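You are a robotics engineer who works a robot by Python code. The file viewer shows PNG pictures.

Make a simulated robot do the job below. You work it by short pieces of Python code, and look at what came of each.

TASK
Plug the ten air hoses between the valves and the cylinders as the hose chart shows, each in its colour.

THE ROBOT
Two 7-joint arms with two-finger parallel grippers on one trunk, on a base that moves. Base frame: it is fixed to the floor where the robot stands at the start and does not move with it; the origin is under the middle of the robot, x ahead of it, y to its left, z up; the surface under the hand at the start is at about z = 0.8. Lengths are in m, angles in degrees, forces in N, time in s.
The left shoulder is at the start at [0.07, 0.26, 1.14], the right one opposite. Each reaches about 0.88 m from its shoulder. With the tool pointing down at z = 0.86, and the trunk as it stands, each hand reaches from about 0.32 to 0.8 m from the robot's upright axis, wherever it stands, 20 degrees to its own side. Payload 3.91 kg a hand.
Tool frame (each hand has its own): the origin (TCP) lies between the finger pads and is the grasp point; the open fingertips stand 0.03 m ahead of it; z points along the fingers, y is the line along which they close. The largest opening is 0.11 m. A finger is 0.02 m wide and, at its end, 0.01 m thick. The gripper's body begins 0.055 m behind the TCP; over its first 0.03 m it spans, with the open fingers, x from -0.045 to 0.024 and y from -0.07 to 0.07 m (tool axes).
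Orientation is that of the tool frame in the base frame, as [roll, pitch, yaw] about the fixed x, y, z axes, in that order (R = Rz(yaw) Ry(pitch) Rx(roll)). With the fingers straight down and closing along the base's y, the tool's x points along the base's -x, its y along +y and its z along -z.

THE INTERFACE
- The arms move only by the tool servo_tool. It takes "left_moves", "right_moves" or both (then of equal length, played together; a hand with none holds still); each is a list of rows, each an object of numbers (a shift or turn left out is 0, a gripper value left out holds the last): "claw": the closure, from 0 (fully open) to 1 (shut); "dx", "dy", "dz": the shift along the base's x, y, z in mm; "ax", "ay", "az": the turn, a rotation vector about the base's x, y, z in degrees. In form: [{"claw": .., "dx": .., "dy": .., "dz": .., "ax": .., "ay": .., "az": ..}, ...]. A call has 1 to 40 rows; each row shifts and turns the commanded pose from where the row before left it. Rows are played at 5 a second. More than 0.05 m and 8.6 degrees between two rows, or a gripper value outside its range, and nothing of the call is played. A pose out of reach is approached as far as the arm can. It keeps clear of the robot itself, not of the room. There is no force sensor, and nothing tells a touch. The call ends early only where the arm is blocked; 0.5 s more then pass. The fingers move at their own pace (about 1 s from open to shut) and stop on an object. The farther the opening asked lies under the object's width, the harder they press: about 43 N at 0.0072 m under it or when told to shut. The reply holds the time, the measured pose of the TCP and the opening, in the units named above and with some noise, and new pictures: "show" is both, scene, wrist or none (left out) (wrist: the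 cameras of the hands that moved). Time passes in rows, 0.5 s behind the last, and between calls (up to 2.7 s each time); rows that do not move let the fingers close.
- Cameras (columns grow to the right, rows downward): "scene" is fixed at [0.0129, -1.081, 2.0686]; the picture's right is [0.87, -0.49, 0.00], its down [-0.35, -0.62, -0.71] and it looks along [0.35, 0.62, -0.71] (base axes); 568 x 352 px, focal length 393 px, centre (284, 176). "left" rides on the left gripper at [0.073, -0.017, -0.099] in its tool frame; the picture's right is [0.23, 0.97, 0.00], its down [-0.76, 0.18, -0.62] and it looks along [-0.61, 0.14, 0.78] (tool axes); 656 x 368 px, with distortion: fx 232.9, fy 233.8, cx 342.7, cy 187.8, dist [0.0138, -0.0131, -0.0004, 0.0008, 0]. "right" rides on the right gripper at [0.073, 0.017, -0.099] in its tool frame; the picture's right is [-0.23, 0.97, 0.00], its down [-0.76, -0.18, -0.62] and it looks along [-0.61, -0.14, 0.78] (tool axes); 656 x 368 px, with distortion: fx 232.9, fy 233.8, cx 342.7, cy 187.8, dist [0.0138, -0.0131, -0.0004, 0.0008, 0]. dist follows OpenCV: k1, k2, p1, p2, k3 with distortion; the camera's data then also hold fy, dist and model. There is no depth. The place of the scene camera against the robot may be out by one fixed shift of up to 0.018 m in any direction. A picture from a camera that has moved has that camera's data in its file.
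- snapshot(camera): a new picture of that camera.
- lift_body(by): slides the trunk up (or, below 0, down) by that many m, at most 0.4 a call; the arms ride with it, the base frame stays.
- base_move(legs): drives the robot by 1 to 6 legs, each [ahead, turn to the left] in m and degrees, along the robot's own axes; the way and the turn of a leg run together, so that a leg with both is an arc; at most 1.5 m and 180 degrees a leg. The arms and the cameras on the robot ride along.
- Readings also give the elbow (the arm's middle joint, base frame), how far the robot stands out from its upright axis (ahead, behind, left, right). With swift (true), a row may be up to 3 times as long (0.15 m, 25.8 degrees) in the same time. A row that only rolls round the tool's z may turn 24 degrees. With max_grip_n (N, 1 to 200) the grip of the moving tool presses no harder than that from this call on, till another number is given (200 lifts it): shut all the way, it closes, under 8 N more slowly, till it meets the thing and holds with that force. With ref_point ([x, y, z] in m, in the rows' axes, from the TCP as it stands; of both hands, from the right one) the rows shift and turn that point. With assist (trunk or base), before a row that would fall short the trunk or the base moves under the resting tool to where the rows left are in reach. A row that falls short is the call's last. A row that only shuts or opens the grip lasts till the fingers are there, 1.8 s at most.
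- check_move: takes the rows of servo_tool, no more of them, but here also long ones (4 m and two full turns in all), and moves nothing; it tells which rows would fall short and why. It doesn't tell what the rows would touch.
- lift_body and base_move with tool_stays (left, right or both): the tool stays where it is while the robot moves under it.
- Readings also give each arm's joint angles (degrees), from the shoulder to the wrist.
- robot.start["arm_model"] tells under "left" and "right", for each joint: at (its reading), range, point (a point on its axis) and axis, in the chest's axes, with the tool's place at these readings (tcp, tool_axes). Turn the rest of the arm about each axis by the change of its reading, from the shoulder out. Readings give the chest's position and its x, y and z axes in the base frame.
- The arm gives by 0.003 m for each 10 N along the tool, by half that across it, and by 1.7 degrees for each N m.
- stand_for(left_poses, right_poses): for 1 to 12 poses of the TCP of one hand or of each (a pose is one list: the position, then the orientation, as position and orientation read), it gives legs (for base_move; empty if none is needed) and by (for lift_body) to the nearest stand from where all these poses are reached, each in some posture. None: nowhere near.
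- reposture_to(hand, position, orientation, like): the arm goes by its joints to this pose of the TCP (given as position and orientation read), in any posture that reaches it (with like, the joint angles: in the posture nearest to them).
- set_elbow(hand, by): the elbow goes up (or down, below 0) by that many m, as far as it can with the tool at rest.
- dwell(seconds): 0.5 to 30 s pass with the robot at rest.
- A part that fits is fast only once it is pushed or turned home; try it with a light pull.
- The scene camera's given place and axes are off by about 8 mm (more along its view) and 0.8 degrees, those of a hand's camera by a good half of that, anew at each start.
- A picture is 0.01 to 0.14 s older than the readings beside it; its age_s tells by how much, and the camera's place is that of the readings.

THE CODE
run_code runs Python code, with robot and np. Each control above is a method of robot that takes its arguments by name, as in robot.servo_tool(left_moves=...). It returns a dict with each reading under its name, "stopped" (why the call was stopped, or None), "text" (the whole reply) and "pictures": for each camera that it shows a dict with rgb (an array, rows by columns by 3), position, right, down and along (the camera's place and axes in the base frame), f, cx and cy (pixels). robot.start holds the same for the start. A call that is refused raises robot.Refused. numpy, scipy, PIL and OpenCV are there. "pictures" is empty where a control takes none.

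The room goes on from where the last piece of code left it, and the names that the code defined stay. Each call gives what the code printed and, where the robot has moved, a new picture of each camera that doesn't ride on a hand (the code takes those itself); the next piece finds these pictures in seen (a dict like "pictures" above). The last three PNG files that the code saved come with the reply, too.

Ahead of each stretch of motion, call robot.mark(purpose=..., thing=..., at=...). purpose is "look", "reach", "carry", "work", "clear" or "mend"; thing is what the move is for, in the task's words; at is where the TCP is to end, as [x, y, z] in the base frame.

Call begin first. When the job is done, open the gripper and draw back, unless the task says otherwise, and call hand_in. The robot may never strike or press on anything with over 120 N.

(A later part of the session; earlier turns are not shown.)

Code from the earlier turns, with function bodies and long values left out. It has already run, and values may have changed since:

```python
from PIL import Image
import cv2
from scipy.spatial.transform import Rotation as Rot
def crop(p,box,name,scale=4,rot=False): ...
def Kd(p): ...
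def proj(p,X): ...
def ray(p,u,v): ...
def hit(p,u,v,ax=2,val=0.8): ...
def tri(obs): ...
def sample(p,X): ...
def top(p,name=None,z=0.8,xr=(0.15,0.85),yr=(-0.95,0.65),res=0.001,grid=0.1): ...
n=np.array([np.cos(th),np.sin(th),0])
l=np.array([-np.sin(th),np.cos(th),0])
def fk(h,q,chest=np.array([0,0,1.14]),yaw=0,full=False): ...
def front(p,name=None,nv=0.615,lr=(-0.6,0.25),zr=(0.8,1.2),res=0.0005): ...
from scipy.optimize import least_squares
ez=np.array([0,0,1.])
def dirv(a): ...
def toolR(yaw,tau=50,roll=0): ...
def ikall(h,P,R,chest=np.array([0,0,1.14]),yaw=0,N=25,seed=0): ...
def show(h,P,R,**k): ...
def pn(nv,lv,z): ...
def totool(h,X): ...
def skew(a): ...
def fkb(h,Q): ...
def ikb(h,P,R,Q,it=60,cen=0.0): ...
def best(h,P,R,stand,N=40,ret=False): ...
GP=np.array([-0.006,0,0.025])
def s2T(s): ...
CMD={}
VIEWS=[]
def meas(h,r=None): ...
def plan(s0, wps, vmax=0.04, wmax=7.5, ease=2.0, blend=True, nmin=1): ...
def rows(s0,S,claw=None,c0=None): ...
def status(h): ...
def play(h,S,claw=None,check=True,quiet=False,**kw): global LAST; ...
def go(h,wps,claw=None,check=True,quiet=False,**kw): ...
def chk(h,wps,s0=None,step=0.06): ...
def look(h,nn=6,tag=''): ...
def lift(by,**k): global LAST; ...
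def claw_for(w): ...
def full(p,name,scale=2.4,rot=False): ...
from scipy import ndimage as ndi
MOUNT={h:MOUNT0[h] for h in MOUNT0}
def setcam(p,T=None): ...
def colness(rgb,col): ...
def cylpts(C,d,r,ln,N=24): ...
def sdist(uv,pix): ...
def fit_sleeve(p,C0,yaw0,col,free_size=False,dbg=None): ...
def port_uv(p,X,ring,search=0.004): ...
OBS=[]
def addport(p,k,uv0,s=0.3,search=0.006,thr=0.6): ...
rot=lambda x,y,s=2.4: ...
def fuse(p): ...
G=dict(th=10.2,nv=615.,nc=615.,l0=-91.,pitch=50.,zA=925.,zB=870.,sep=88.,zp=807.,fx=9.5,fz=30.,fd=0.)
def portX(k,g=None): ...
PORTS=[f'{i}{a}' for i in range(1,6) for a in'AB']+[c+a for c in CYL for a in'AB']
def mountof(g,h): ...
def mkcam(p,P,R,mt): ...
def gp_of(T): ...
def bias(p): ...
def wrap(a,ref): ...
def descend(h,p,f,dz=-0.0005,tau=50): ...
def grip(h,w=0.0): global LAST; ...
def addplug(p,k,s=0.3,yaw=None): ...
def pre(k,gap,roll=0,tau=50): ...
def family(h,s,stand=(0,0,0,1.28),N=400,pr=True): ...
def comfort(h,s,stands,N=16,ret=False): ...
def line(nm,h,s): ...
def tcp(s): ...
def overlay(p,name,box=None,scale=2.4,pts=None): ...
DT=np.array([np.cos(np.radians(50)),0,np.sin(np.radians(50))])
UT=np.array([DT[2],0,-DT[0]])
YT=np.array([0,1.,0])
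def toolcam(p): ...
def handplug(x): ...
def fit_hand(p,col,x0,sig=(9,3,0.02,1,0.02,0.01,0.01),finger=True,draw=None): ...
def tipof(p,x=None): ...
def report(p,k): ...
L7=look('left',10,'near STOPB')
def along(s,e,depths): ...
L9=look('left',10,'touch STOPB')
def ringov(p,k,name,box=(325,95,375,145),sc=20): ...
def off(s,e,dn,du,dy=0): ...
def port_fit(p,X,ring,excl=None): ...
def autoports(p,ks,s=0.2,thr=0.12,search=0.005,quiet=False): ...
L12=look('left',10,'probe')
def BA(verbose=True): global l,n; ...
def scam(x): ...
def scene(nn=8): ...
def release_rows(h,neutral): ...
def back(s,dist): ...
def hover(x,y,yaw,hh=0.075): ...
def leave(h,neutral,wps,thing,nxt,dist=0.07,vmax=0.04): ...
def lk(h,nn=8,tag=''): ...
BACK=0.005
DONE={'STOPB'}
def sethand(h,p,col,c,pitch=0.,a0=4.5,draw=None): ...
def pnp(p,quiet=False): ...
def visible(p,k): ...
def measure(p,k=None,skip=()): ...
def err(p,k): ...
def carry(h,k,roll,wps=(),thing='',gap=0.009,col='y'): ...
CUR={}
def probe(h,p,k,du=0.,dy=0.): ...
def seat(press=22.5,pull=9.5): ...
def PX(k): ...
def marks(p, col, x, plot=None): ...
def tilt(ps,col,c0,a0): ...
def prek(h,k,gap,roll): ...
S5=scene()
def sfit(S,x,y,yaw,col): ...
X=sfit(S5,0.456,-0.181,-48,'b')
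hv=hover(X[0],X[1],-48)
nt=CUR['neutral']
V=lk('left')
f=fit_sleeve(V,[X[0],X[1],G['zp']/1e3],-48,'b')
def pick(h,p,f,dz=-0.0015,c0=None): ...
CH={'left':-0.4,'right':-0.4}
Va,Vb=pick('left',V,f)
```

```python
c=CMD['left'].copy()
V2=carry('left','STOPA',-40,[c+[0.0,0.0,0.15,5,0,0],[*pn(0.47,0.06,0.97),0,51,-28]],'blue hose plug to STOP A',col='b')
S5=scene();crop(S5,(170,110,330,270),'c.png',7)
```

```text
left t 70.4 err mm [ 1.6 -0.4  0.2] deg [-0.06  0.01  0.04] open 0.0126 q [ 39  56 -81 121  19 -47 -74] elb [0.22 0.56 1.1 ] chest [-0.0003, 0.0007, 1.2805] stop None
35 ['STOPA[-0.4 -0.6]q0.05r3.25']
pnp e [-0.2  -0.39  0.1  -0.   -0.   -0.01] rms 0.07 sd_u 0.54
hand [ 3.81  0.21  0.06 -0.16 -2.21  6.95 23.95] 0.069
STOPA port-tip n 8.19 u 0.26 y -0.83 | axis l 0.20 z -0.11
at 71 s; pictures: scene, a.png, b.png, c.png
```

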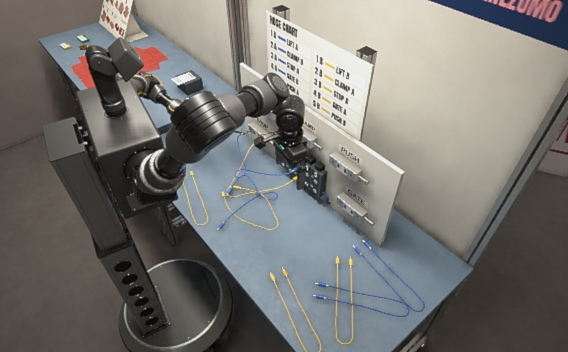

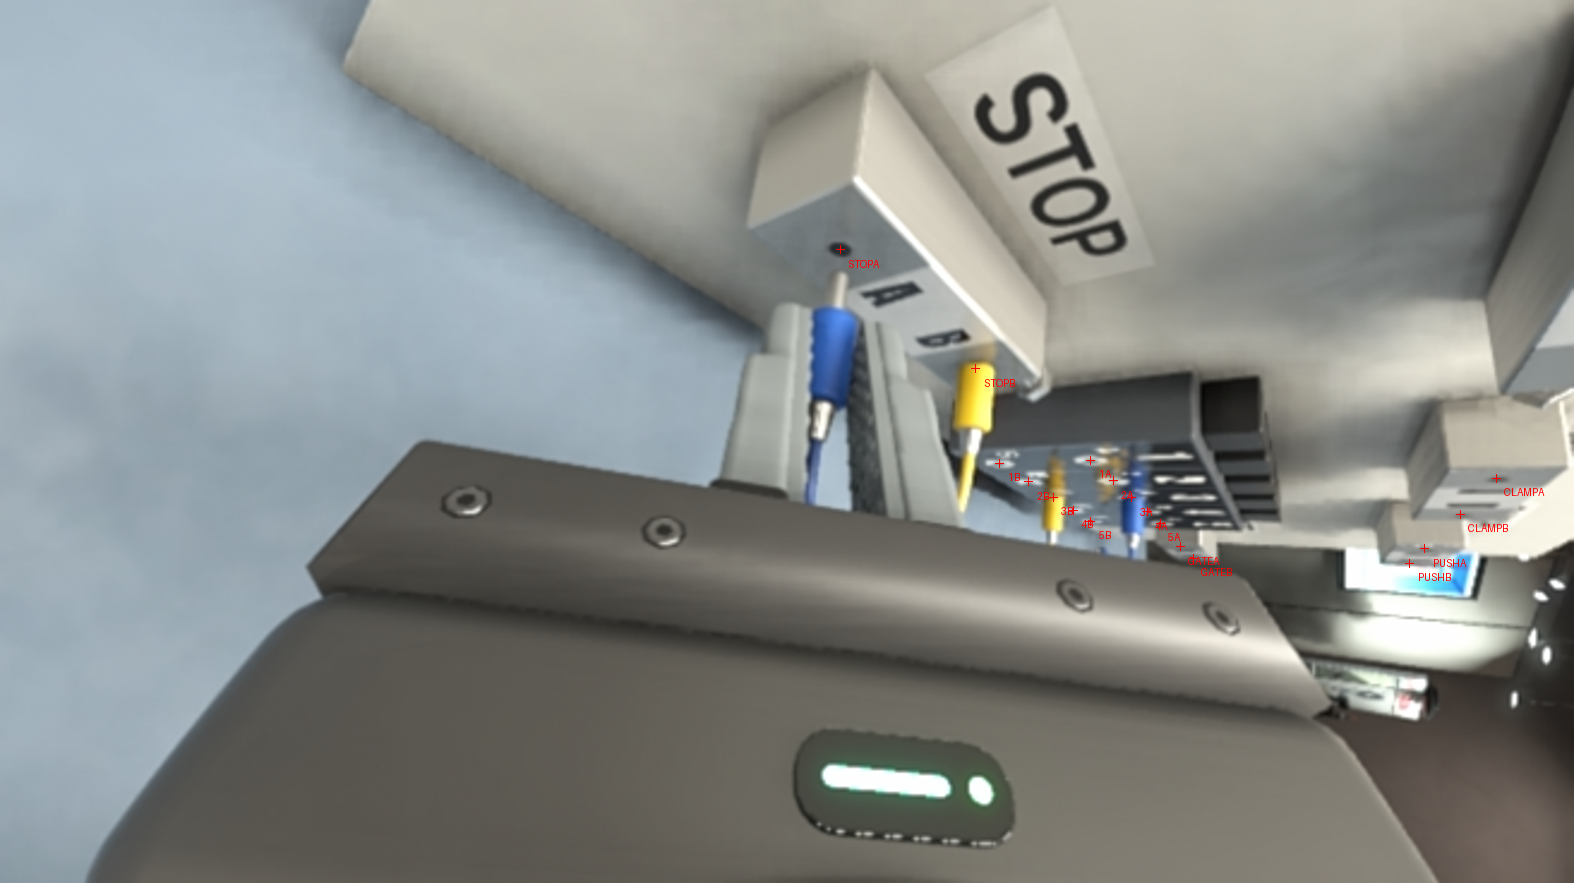

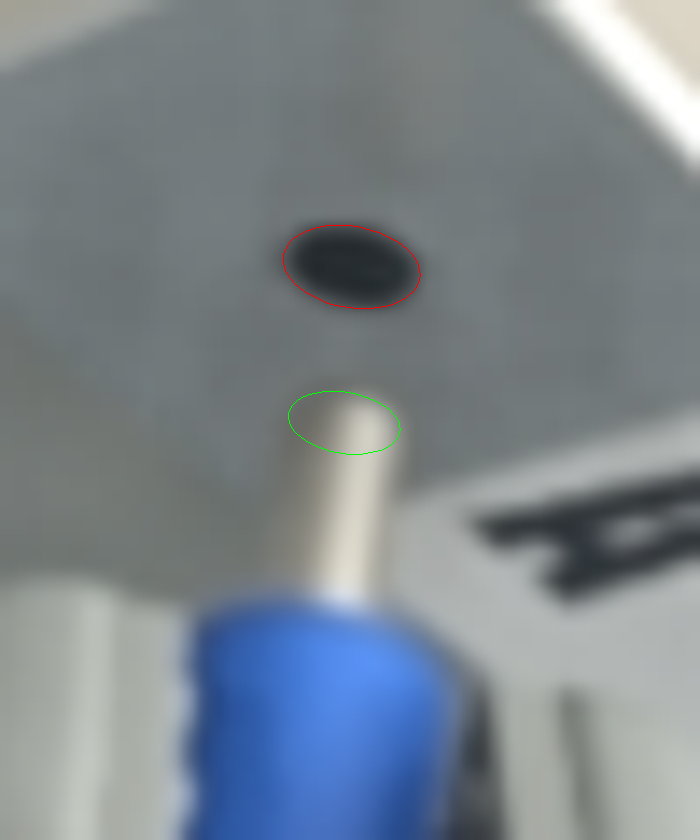

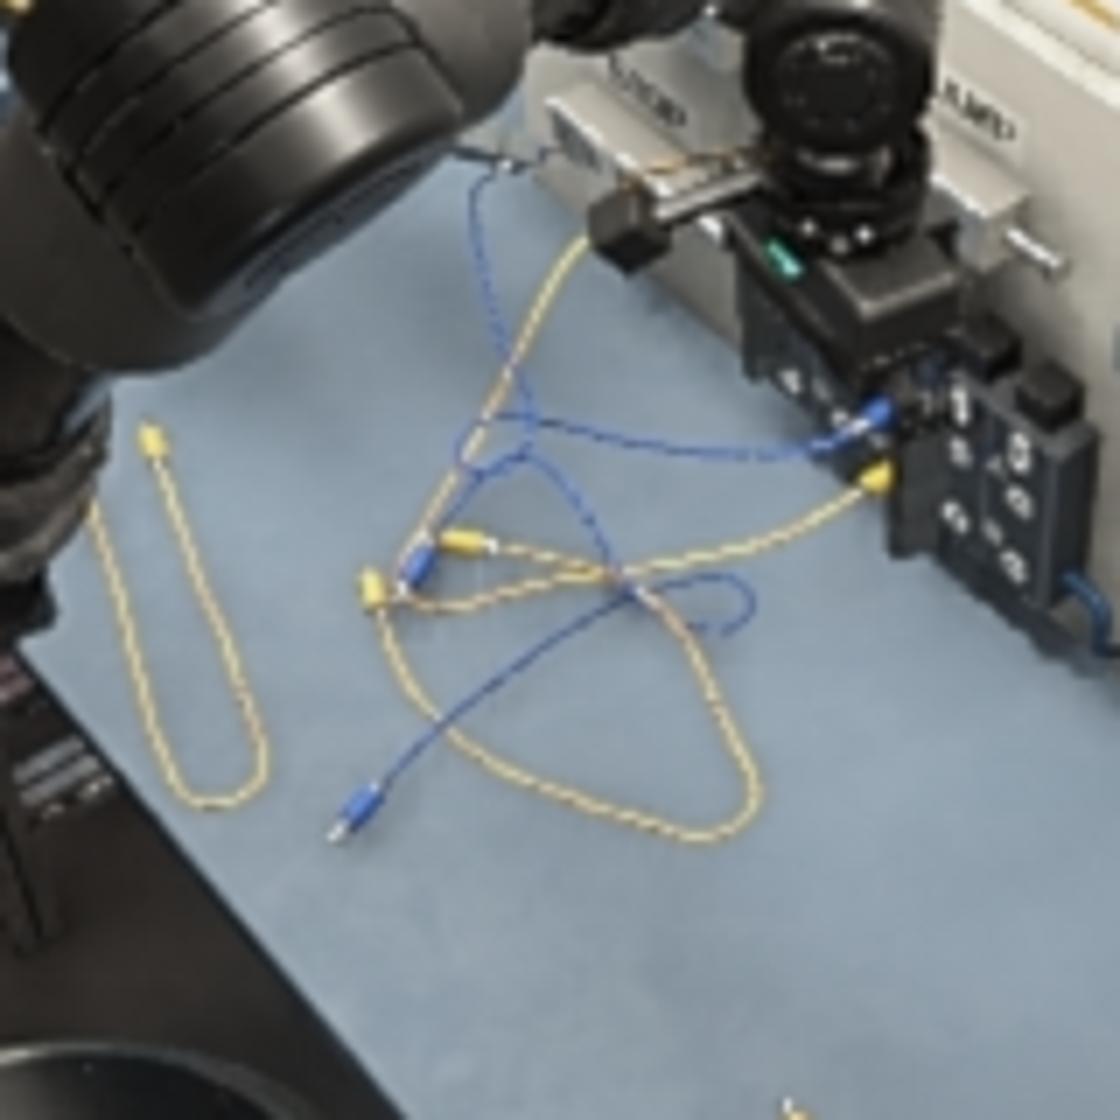

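```python
def cylc(c): return (portX(c+'A')+portX(c+'B'))/2
def rect(p,X,hw,hh,res=0.00025):
    A,B=np.meshgrid(np.arange(hw,-hw-1e-9,-res),np.arange(hh,-hh-1e-9,-res));return sample(p,X+A[...,None]*l+B[...,None]*ez).mean(2).astype(np.float32)
ims=[rect(p,cylc('STOP'),0.07,0.025) for p in(L7,L9,L12,V2)]
Image.fromarray(np.clip(np.vstack(ims),0,255).astype(np.uint8)).resize((1122,1608)).save('a.png')
```

```text
at 71 s; pictures: a.png
```

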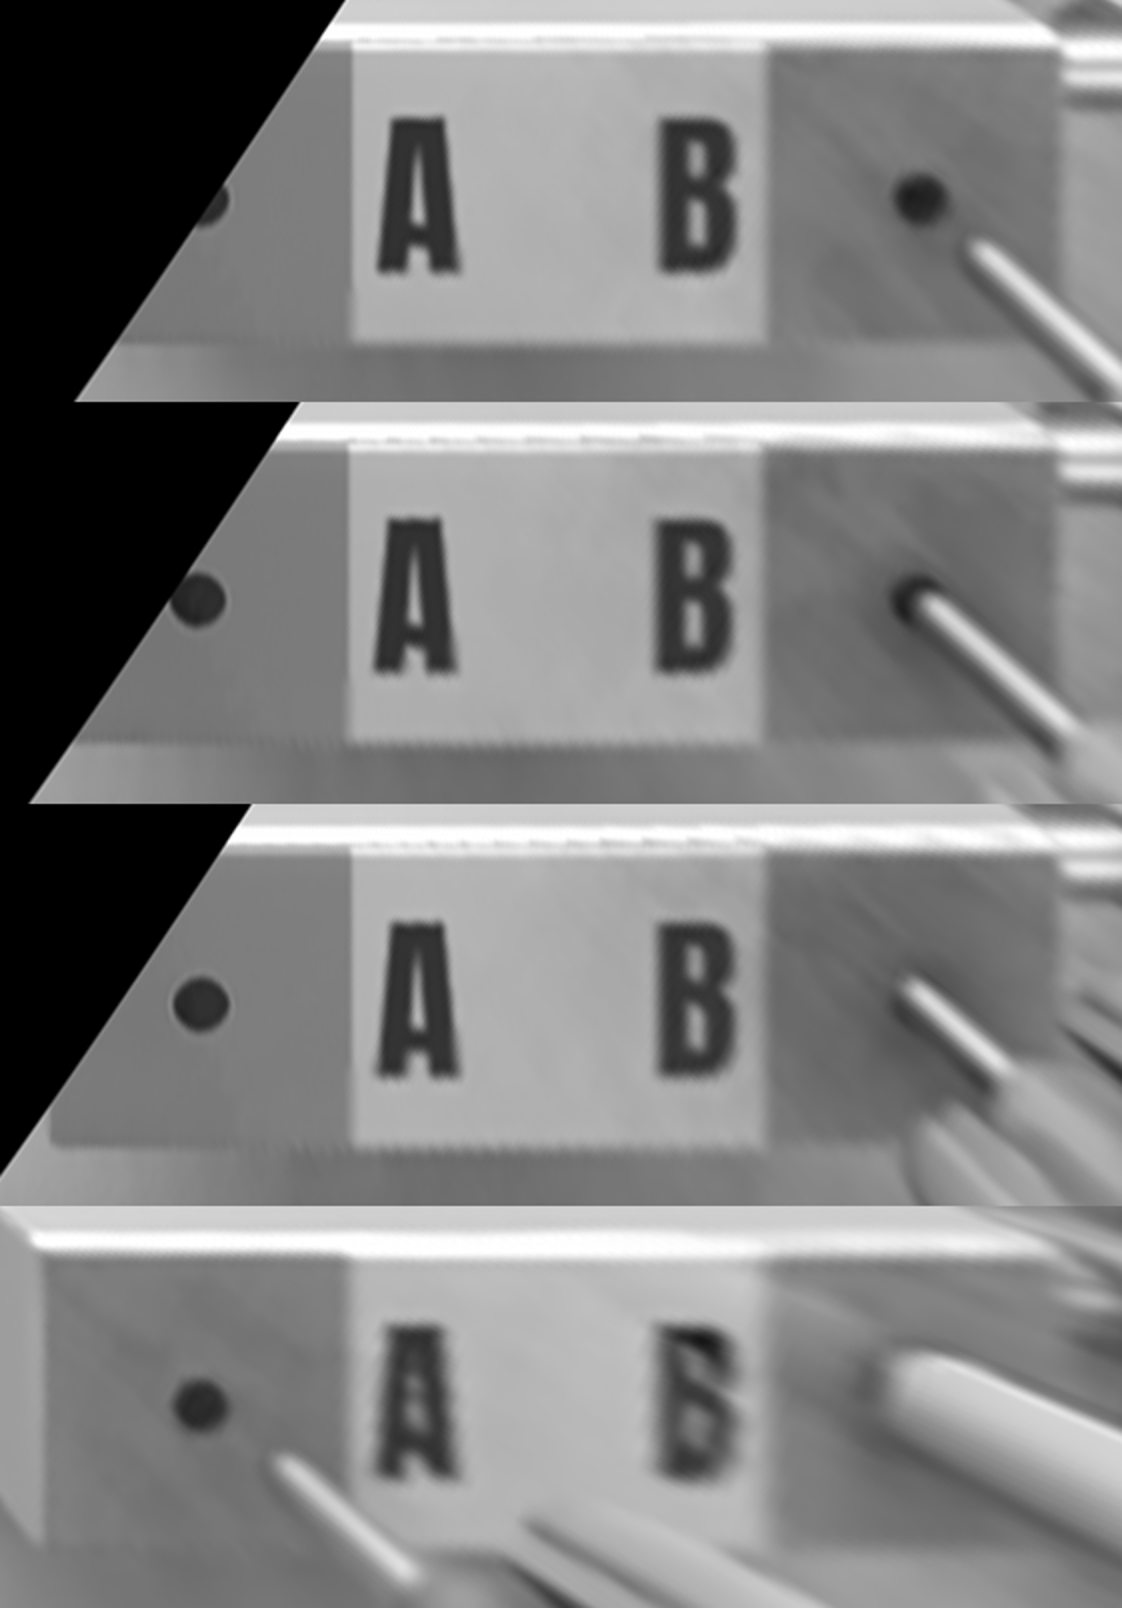

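```python
LOFF={'A':0.018,'B':-0.0172}
LT={a:(rect(L7,cylc('STOP')+l*LOFF[a],0.0072,0.013)+rect(L12,cylc('STOP')+l*LOFF[a],0.0072,0.013))/2 for a in'AB'}
def lmX(k): return portX(k) if k in PORTS else cylc(k[2:])+l*LOFF[k[0]]
LOBS={}
def letters(p,cyls):
    out=[];LOBS[p['id']]=[]
    for c in cyls:
        for a in'AB':
            k=a+'@'+c;X=lmX(k);cs=proj(p,np.array([X+l*i*0.006+ez*j*0.011 for i in(-1,1) for j in(-1,1)]))
            if not np.isfinite(cs).all() or cs.min()<2 or cs[:,0].max()>653: continue
            im=rect(p,X,0.0072+0.004,0.013+0.004);cc=cv2.matchTemplate(im,ndi.gaussian_filter(LT[a],2),cv2.TM_CCOEFF_NORMED);j,i=np.unravel_index(np.argmax(cc),cc.shape)
            if not(0<i<cc.shape[1]-1 and 0<j<cc.shape[0]-1) or cc[j,i]<0.85: out.append(f'{k} rej{cc.max():.2f}');continue
            di=(cc[j,i-1]-cc[j,i+1])/(2*(cc[j,i-1]-2*cc[j,i]+cc[j,i+1]));dj=(cc[j-1,i]-cc[j+1,i])/(2*(cc[j-1,i]-2*cc[j,i]+cc[j+1,i]))
            Y=X-l*((i+di)*0.00025-0.004)-ez*((j+dj)*0.00025-0.004);uv=proj(p,Y)
            LOBS[p['id']].append((p['id'],k,uv,0.12 if cc[j,i]>0.94 else 0.25));out.append(f'{k}{np.round(uv-proj(p,X),1)}{cc[j,i]:.2f}')
    if out: print('  ',out)
def pnp(p,quiet=False):
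    o=[a for a in OBS if a[0]==p['id']]+LOBS.get(p['id'],[])
    if not o: print('no landmarks');return
    X=np.array([lmX(a[1]) for a in o]);uv=np.array([a[2] for a in o]);sg=np.array([a[3] for a in o])[:,None];P,R=p['Tf']
    pose=lambda e:(P+e[:3]/1e3,Rot.from_rotvec(e[3:],degrees=True).as_matrix()@R)
    f=lambda e:np.r_[((proj(mkcam(p,*pose(e),MOUNT[p['h']]),X)-uv)/sg).ravel(),e[:3]/0.7,e[3:]/0.08]
    s_=least_squares(f,np.zeros(6),loss='soft_l1',f_scale=1.5);p['e']=s_.x;p['Tb']=pose(s_.x);setcam(p,p['Tb'])
    cov=np.linalg.inv(s_.jac.T@s_.jac);tp=(GP+DT*0.03);A=np.c_[np.eye(3),-skew(R@tp*1e3)*np.pi/180];u=R@UT
    if not quiet: print('   pnp e',s_.x.round(2),'n',len(o),'rms',np.sqrt(np.mean(s_.fun[:-6]**2)).round(2),'sd_u',np.sqrt(u@A@cov@A.T@u).round(2))
def measure(p,k=None,skip=(),quiet=False):
    tgt=k or p['tag'].split()[-1];T=portX(tgt)
    ks=[a for a in PORTS if a not in DONE and a not in skip and visible(p,a)]
    ks=[a for a in ks if np.linalg.norm(portX(a)-p['position'])<0.33 and (portX(a)-p['position'])@n/np.linalg.norm(portX(a)-p['position'])>0.16]
    autoports(p,ks,0.12,thr=0.11,quiet=quiet)
    for i,o in enumerate(OBS):
        if o[0]==p['id'] and (o[1][0].isdigit()!=tgt[0].isdigit() or (not o[1][0].isdigit() and o[1][:-1]!=tgt[:-1])): OBS[i]=(o[0],o[1],o[2],max(o[3],0.45))
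    if not tgt[0].isdigit(): letters(p,[tgt[:-1]])
    pnp(p)
measure(V2);err(V2,'STOPA')
d,q=probe('left',V2,'STOPA');print(d)
if d>2.3: seat()
```

```text
35 ['STOPA[-0. -0.]q0.05r3.26']
   ['A@STOP[-0.3 -0.1]0.99', 'B@STOP[-0.2  0. ]0.96']
   pnp e [-0.41 -0.29  0.35 -0.02 -0.01  0.01] n 3 rms 0.76 sd_u 0.44
STOPA port-tip n 8.38 u -0.03 y -0.87 | axis l 0.22 z -0.10
STOPA port-tip n 8.38 u -0.03 y -0.87 | axis l 0.22 z -0.10
left t 72.3 err mm [-4.2 -1.7  0.1] deg [-0.06  0.01  0.14] open 0.0126 q [ 40  56 -81 119  16 -46 -71] elb [0.22 0.56 1.1 ] chest [-0.0011, 0.0, 1.2802] stop None
36 []
   ['A@STOP rej0.82', 'B@STOP[-0.   0.9]0.95']
   pnp e [ 0.64  0.37  0.1  -0.   -0.    0.01] n 1 rms 0.1 sd_u 0.68
STOPA port-tip n -1.01 u 0.42 y -0.36 | axis l 0.21 z -0.12
1.0137587687142375
at 72 s; pictures: scene, b.png
```

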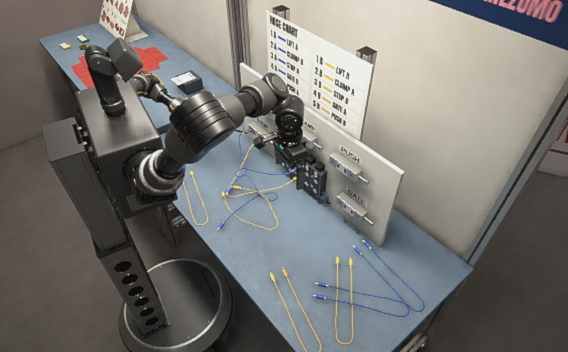

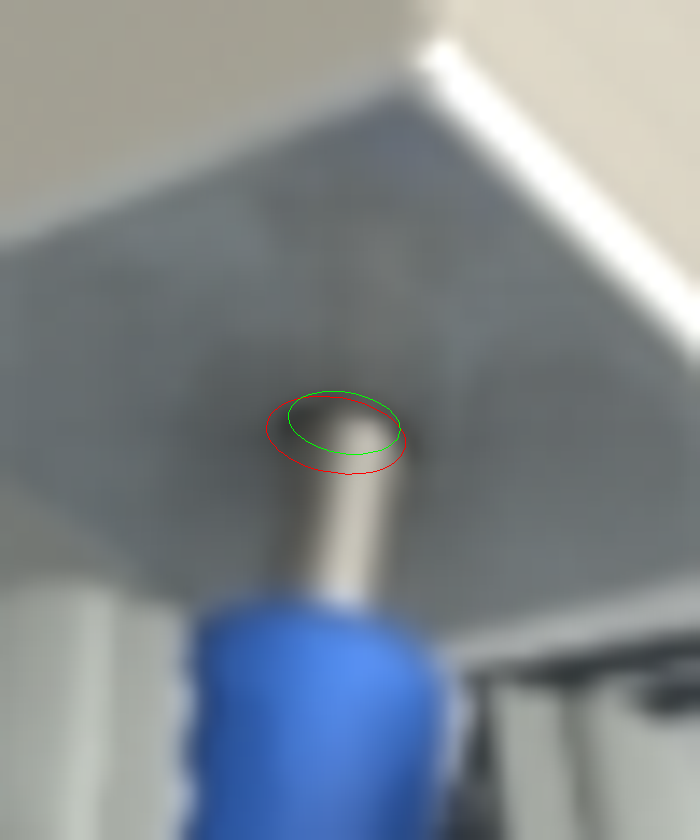

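```python
def pair(ps,name,box=(335,97,365,132),sc=22):
    ims=[]
    for p in ps:
        a=p['rgb'][box[1]:box[3],box[0]:box[2]];a=np.clip((a-15)*1.7,0,255).astype(np.uint8);ims.append(np.array(Image.fromarray(a).resize((a.shape[1]*sc,a.shape[0]*sc),Image.BICUBIC)))
    Image.fromarray(np.hstack(ims)).save(name)
pair([V2,q],'a.png');overlay(q,'c.png')
```

```text
at 72 s; pictures: a.png, c.png
```

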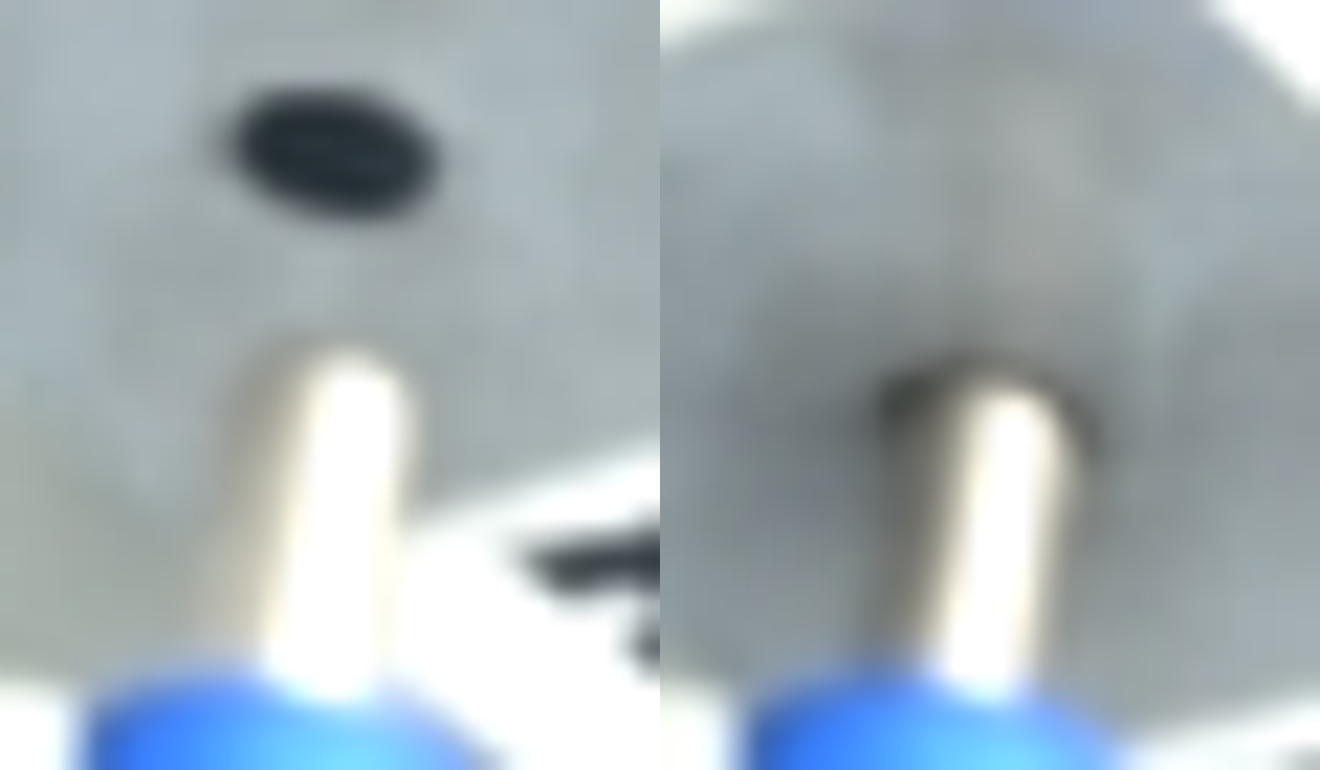

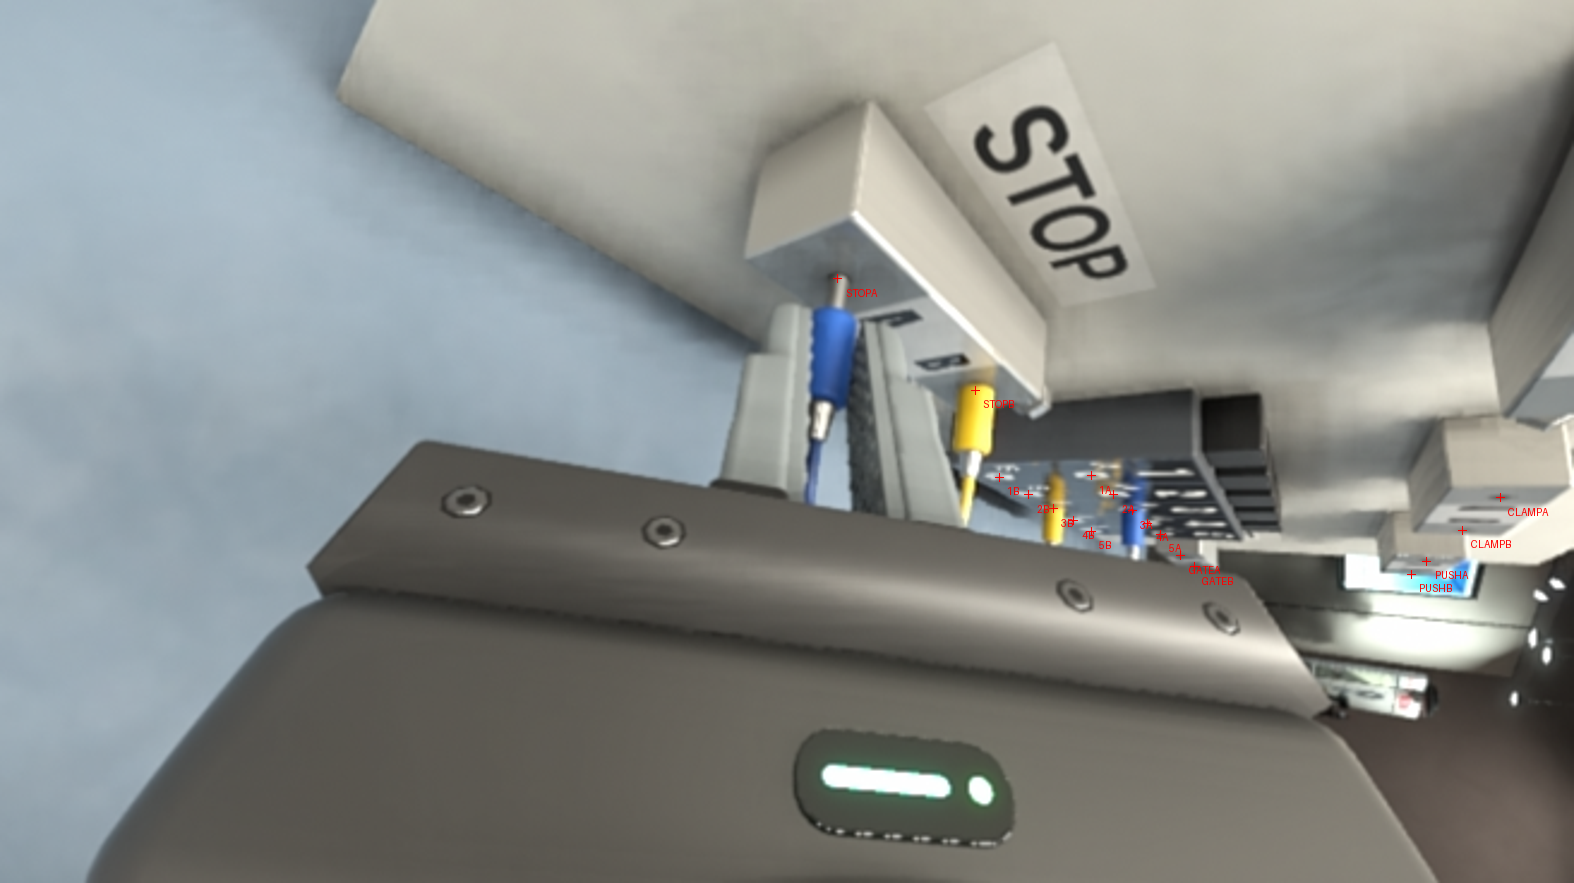

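```python
def nudge(seq,name='a.png'):
    s,e,k,h=[CUR[a] for a in('s','e','k','h')]
    play(h,[off(s,e,*a) for a in seq],check=False);CUR['du']=seq[-1][1];CUR['dy']=seq[-1][2] if len(seq[-1])>2 else 0
    q2=lk(h,8,'probe '+k);measure(q2,skip=[k]);e2=err(q2,k);pair([q,q2],name,(335,97,365,132) if h=='left' else (322,97,352,132));return -e2@n*1e3,q2
d,q=nudge([(3,0.8),(2.5,1.5),(3.5,1.5),(5,1.2),(6,0.9)]);print(d)
```

```text
left t 73.6 err mm [-1.1 -1.5  0.2] deg [-0.06  0.01 -0.26] open 0.0126 q [ 41  56 -81 119  15 -45 -70] elb [0.23 0.56 1.1 ] chest [-0.0004, 0.0002, 1.2807] stop None
37 []
   ['A@STOP rej0.45', 'B@STOP[0.4 0.3]0.95']
   pnp e [ 0.15  0.26 -0.23  0.    0.    0.01] n 1 rms 0.06 sd_u 0.64
STOPA port-tip n -4.38 u 0.24 y -0.42 | axis l -0.03 z -0.15
4.375115958876801
at 74 s; pictures: scene, a.png
```

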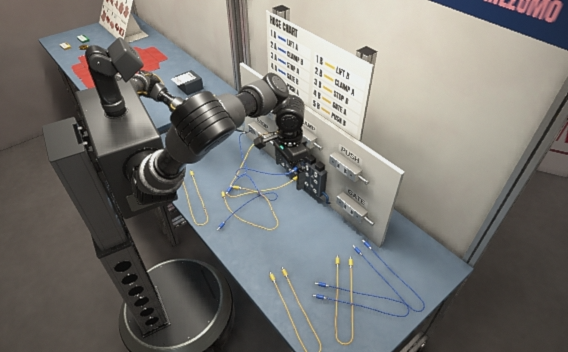

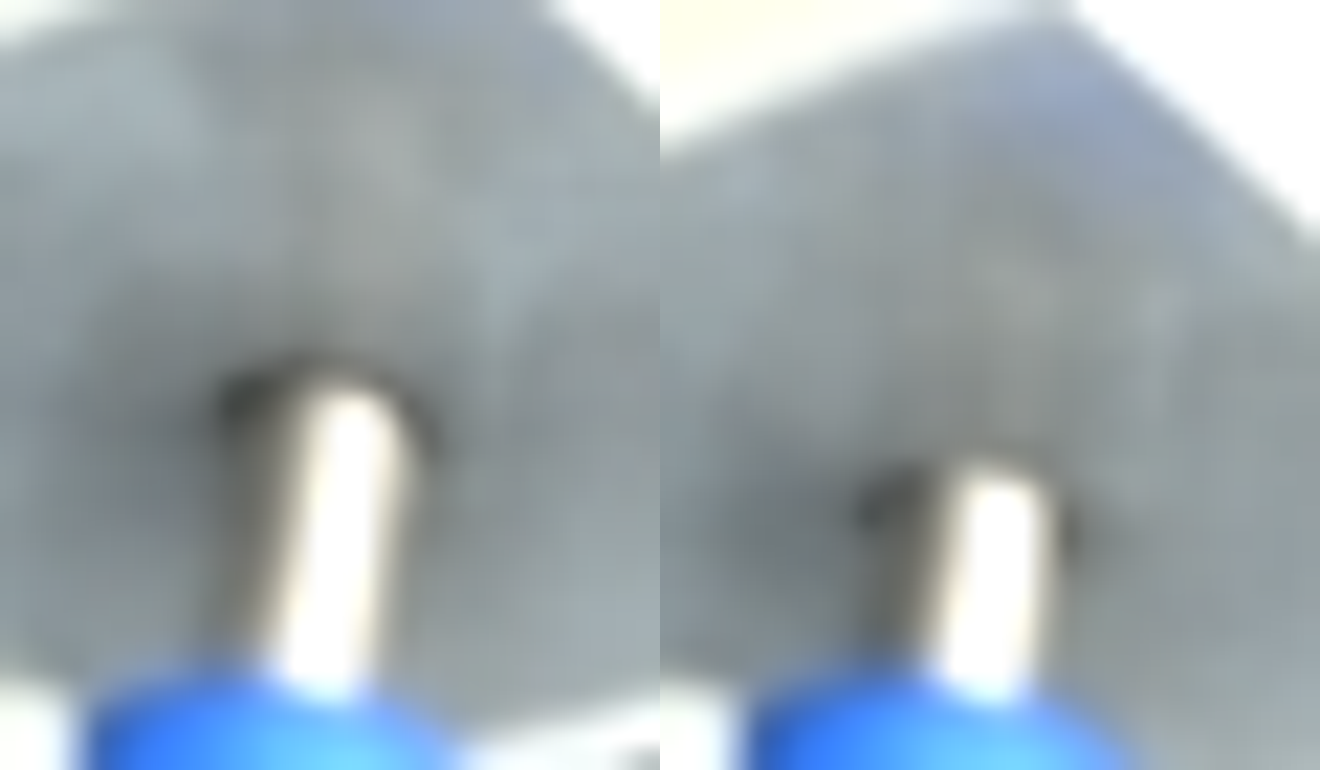

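```python
seat()
S5=scene();crop(S5,(190,120,320,250),'a.png',9);full(VIEWS[-1],'b.png',2)
```

```text
38 []
   ['A@STOP rej0.11', 'B@STOP rej0.68']
no landmarks
STOPA port-tip n -13.26 u 0.05 y -0.87 | axis l -0.39 z -0.47
left t 75.8 err mm [ 2.9 -0.6 -0.6] deg [ 0.09 -0.43  0.26] open 0.0126 q [ 41  55 -80 118  15 -45 -70] elb [0.23 0.55 1.1 ] chest [0.0013, 0.0004, 1.2814] stop None
39 []
   ['A@STOP rej0.04', 'B@STOP rej0.68']
no landmarks
STOPA port-tip n -12.82 u -0.58 y 0.00 | axis l 0.37 z 0.32
depth pressed 13.26 pulled 12.82 HOLDS
at 76 s; pictures: scene, c.png, a.png, b.png
```

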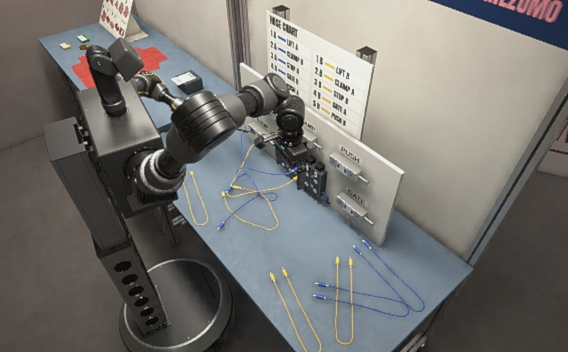

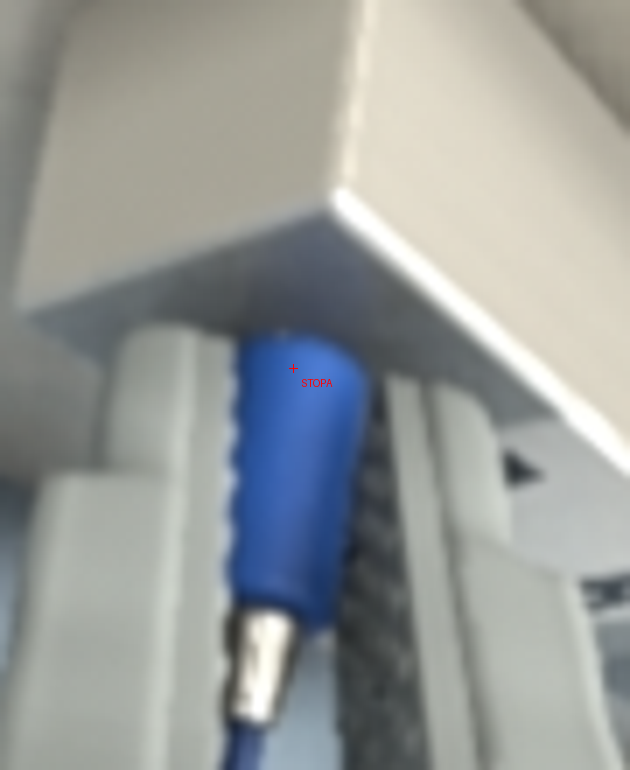

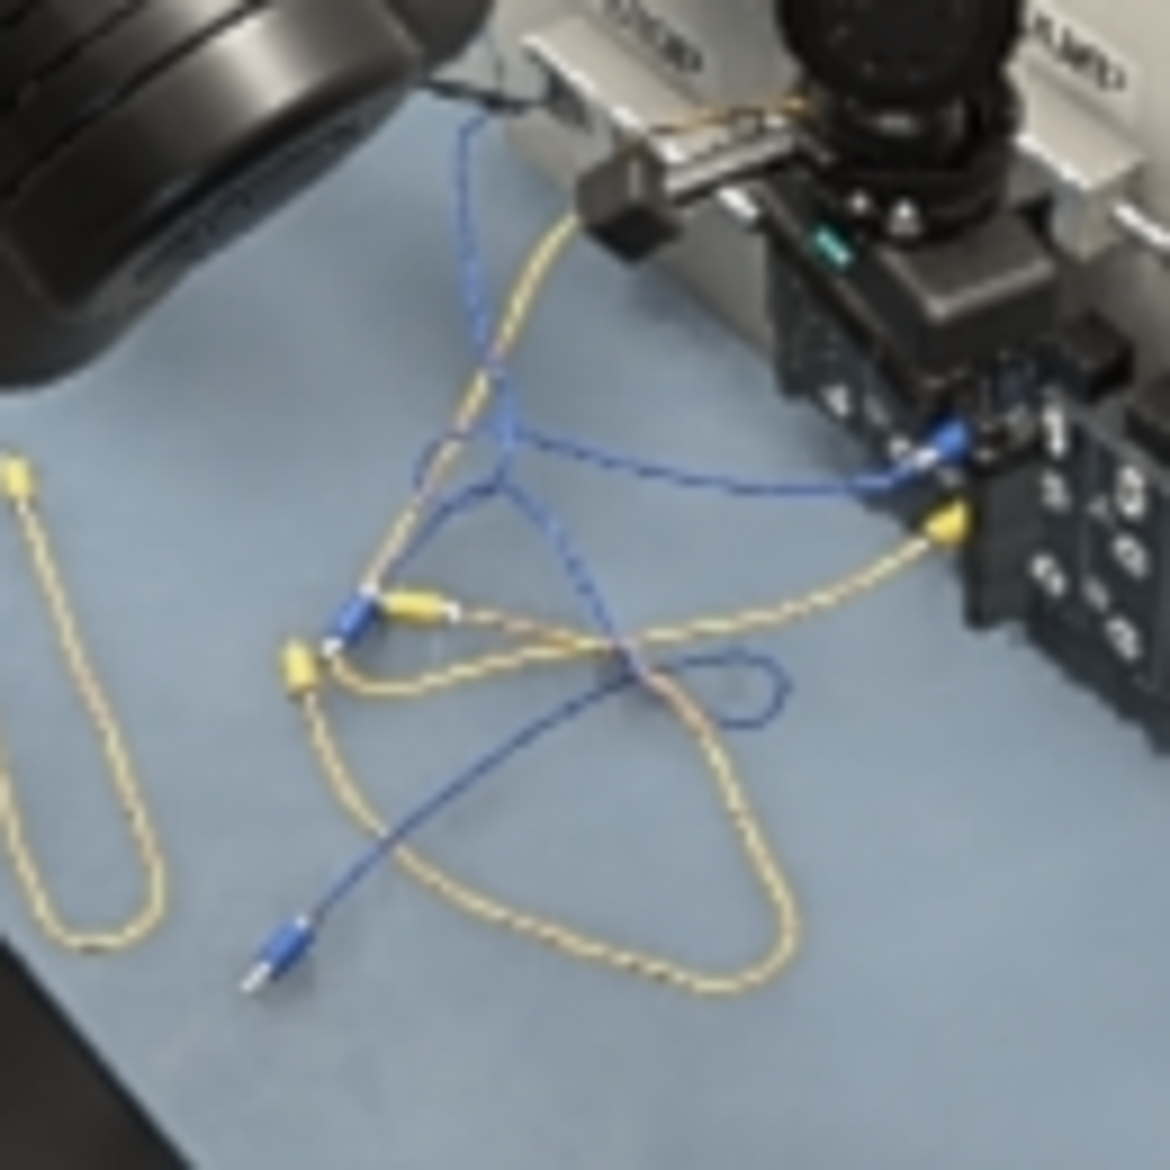

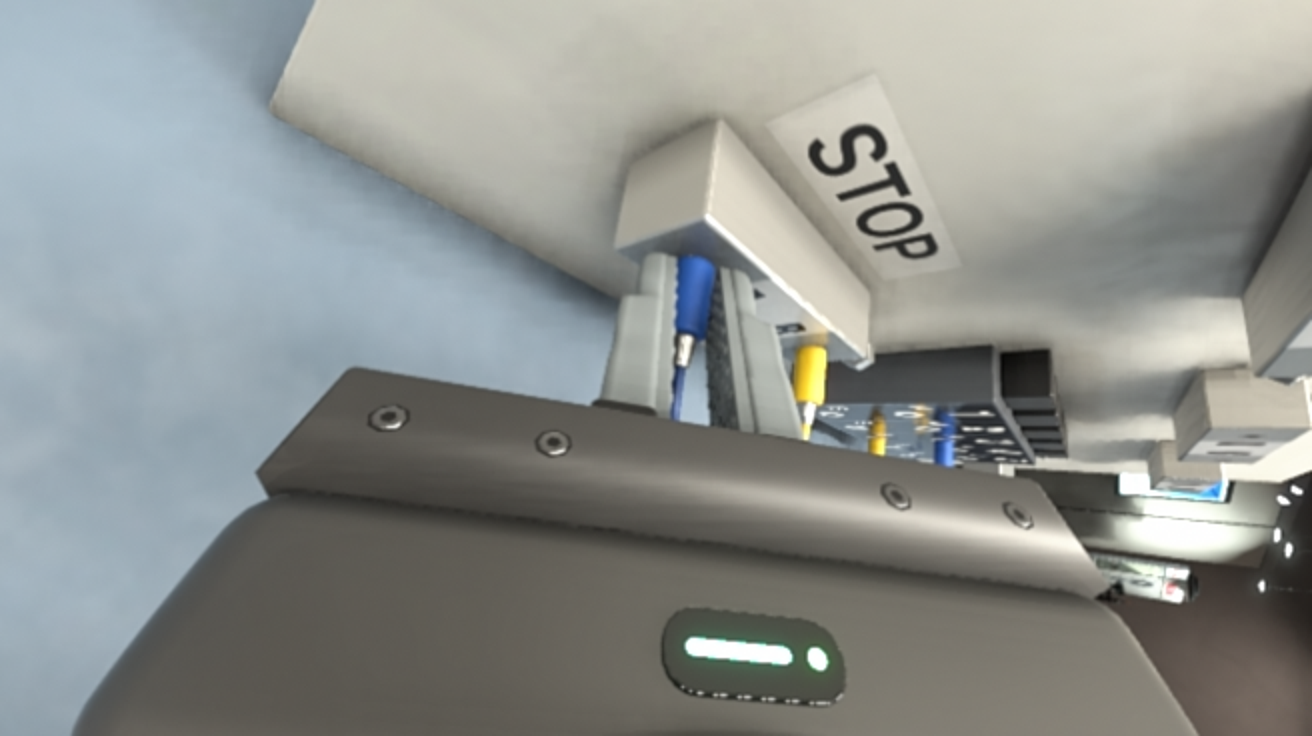

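```python
ps=[VIEWS[i] for i in(35,37,38,39)]
ims=[]
for p in ps:
    a=np.clip(p['rgb'][70:145,325:375],0,255).astype(np.uint8);ims.append(np.array(Image.fromarray(a).resize((400,600),Image.BICUBIC)))
Image.fromarray(np.hstack(ims)).save('a.png')
def depth_from(ref,p,k,dref):
    # shift along n of the cylinder's face between two pictures, from the top edge and the end of the block
    c=cylc(k[:-1]);sg=1 if k[-1]=='A' else -1;X=c+l*sg*0.056+ez*0.014
    a=rect(ref,X,0.012,0.009);out=[]
    for dd in np.arange(-4,4.01,0.1):
        b=rect(p,X+n*dd/1e3,0.012,0.009);out.append((np.corrcoef(a.ravel(),b.ravel())[0,1],dd))
    return max(out)
for p in ps[1:]: print(depth_from(ps[0],p,'STOPA',0),-err(p,'STOPA')@n*1e3)
```

```text
STOPA port-tip n -4.38 u 0.24 y -0.42 | axis l -0.03 z -0.15
(np.float64(0.9880525519594919), np.float64(-0.09999999999999654)) 4.375115958876801
STOPA port-tip n -13.26 u 0.05 y -0.87 | axis l -0.39 z -0.47
(np.float64(0.9629332969258877), np.float64(0.4000000000000039)) 13.264809209838006
STOPA port-tip n -12.82 u -0.58 y 0.00 | axis l 0.37 z 0.32
(np.float64(0.9805479101342055), np.float64(-0.09999999999999654)) 12.820199584400767
at 76 s; pictures: a.png
```

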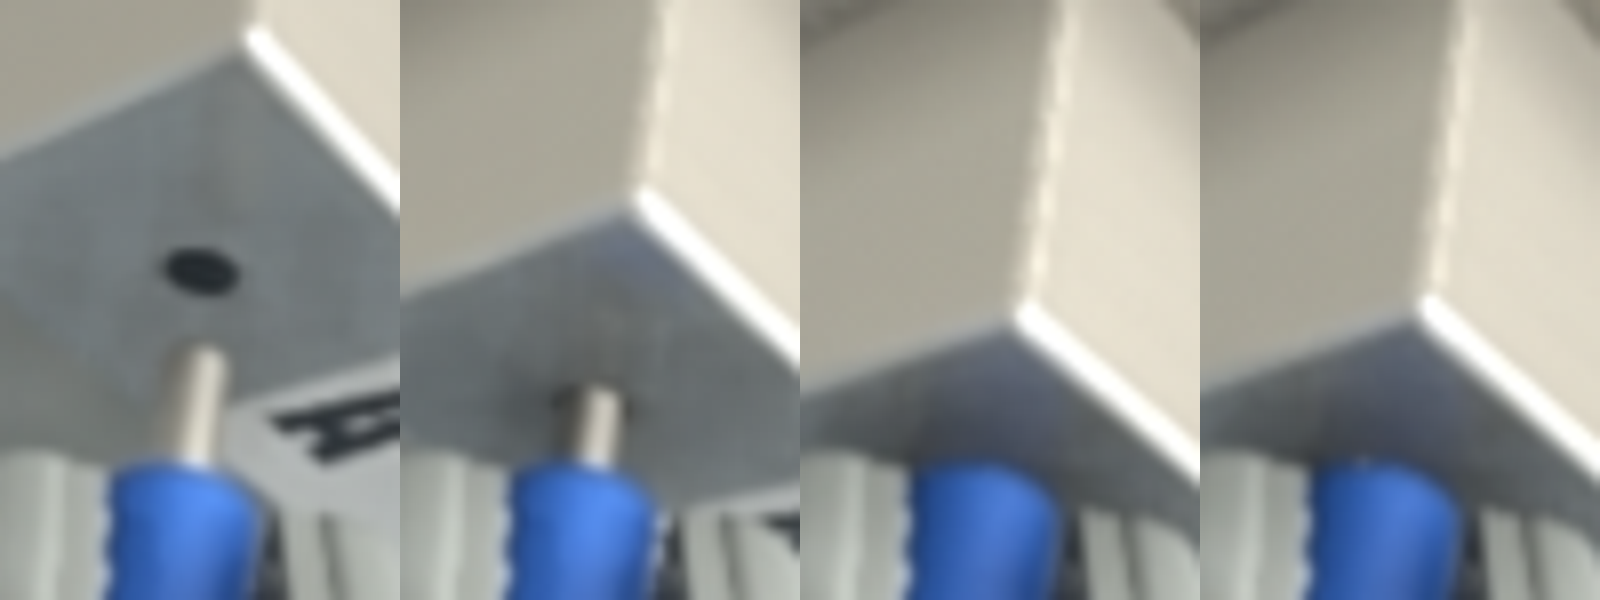

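```python
nt=CUR['neutral']
lookp=[0.44,0.17,1.06,-20,14,0]
print(chk('left',[back(nt,0.08),lookp],step=0.04))
leave('left',nt,[lookp],'blue plug in STOP A',('look','fifth blue hose and the tangle, on the way to the next plug'),dist=0.08)
V=lk('left',10);full(V,'a.png');top(V,'b.png',z=0.805,xr=(0.02,0.62),yr=(-0.3,0.62),res=0.0006,grid=0.05)
```

```text
every row is in reach
left t 80.0 err mm [ 0.   0.3 -0.2] deg [ 0.  -0.  -0.3] open 0.0344 q [ 113   29 -107  134  -71   -3   -6] elb [0.39 0.42 1.4 ] chest [0.0019, 0.0, 1.2818] stop None
at 80 s; pictures: scene, a.png, b.png
```

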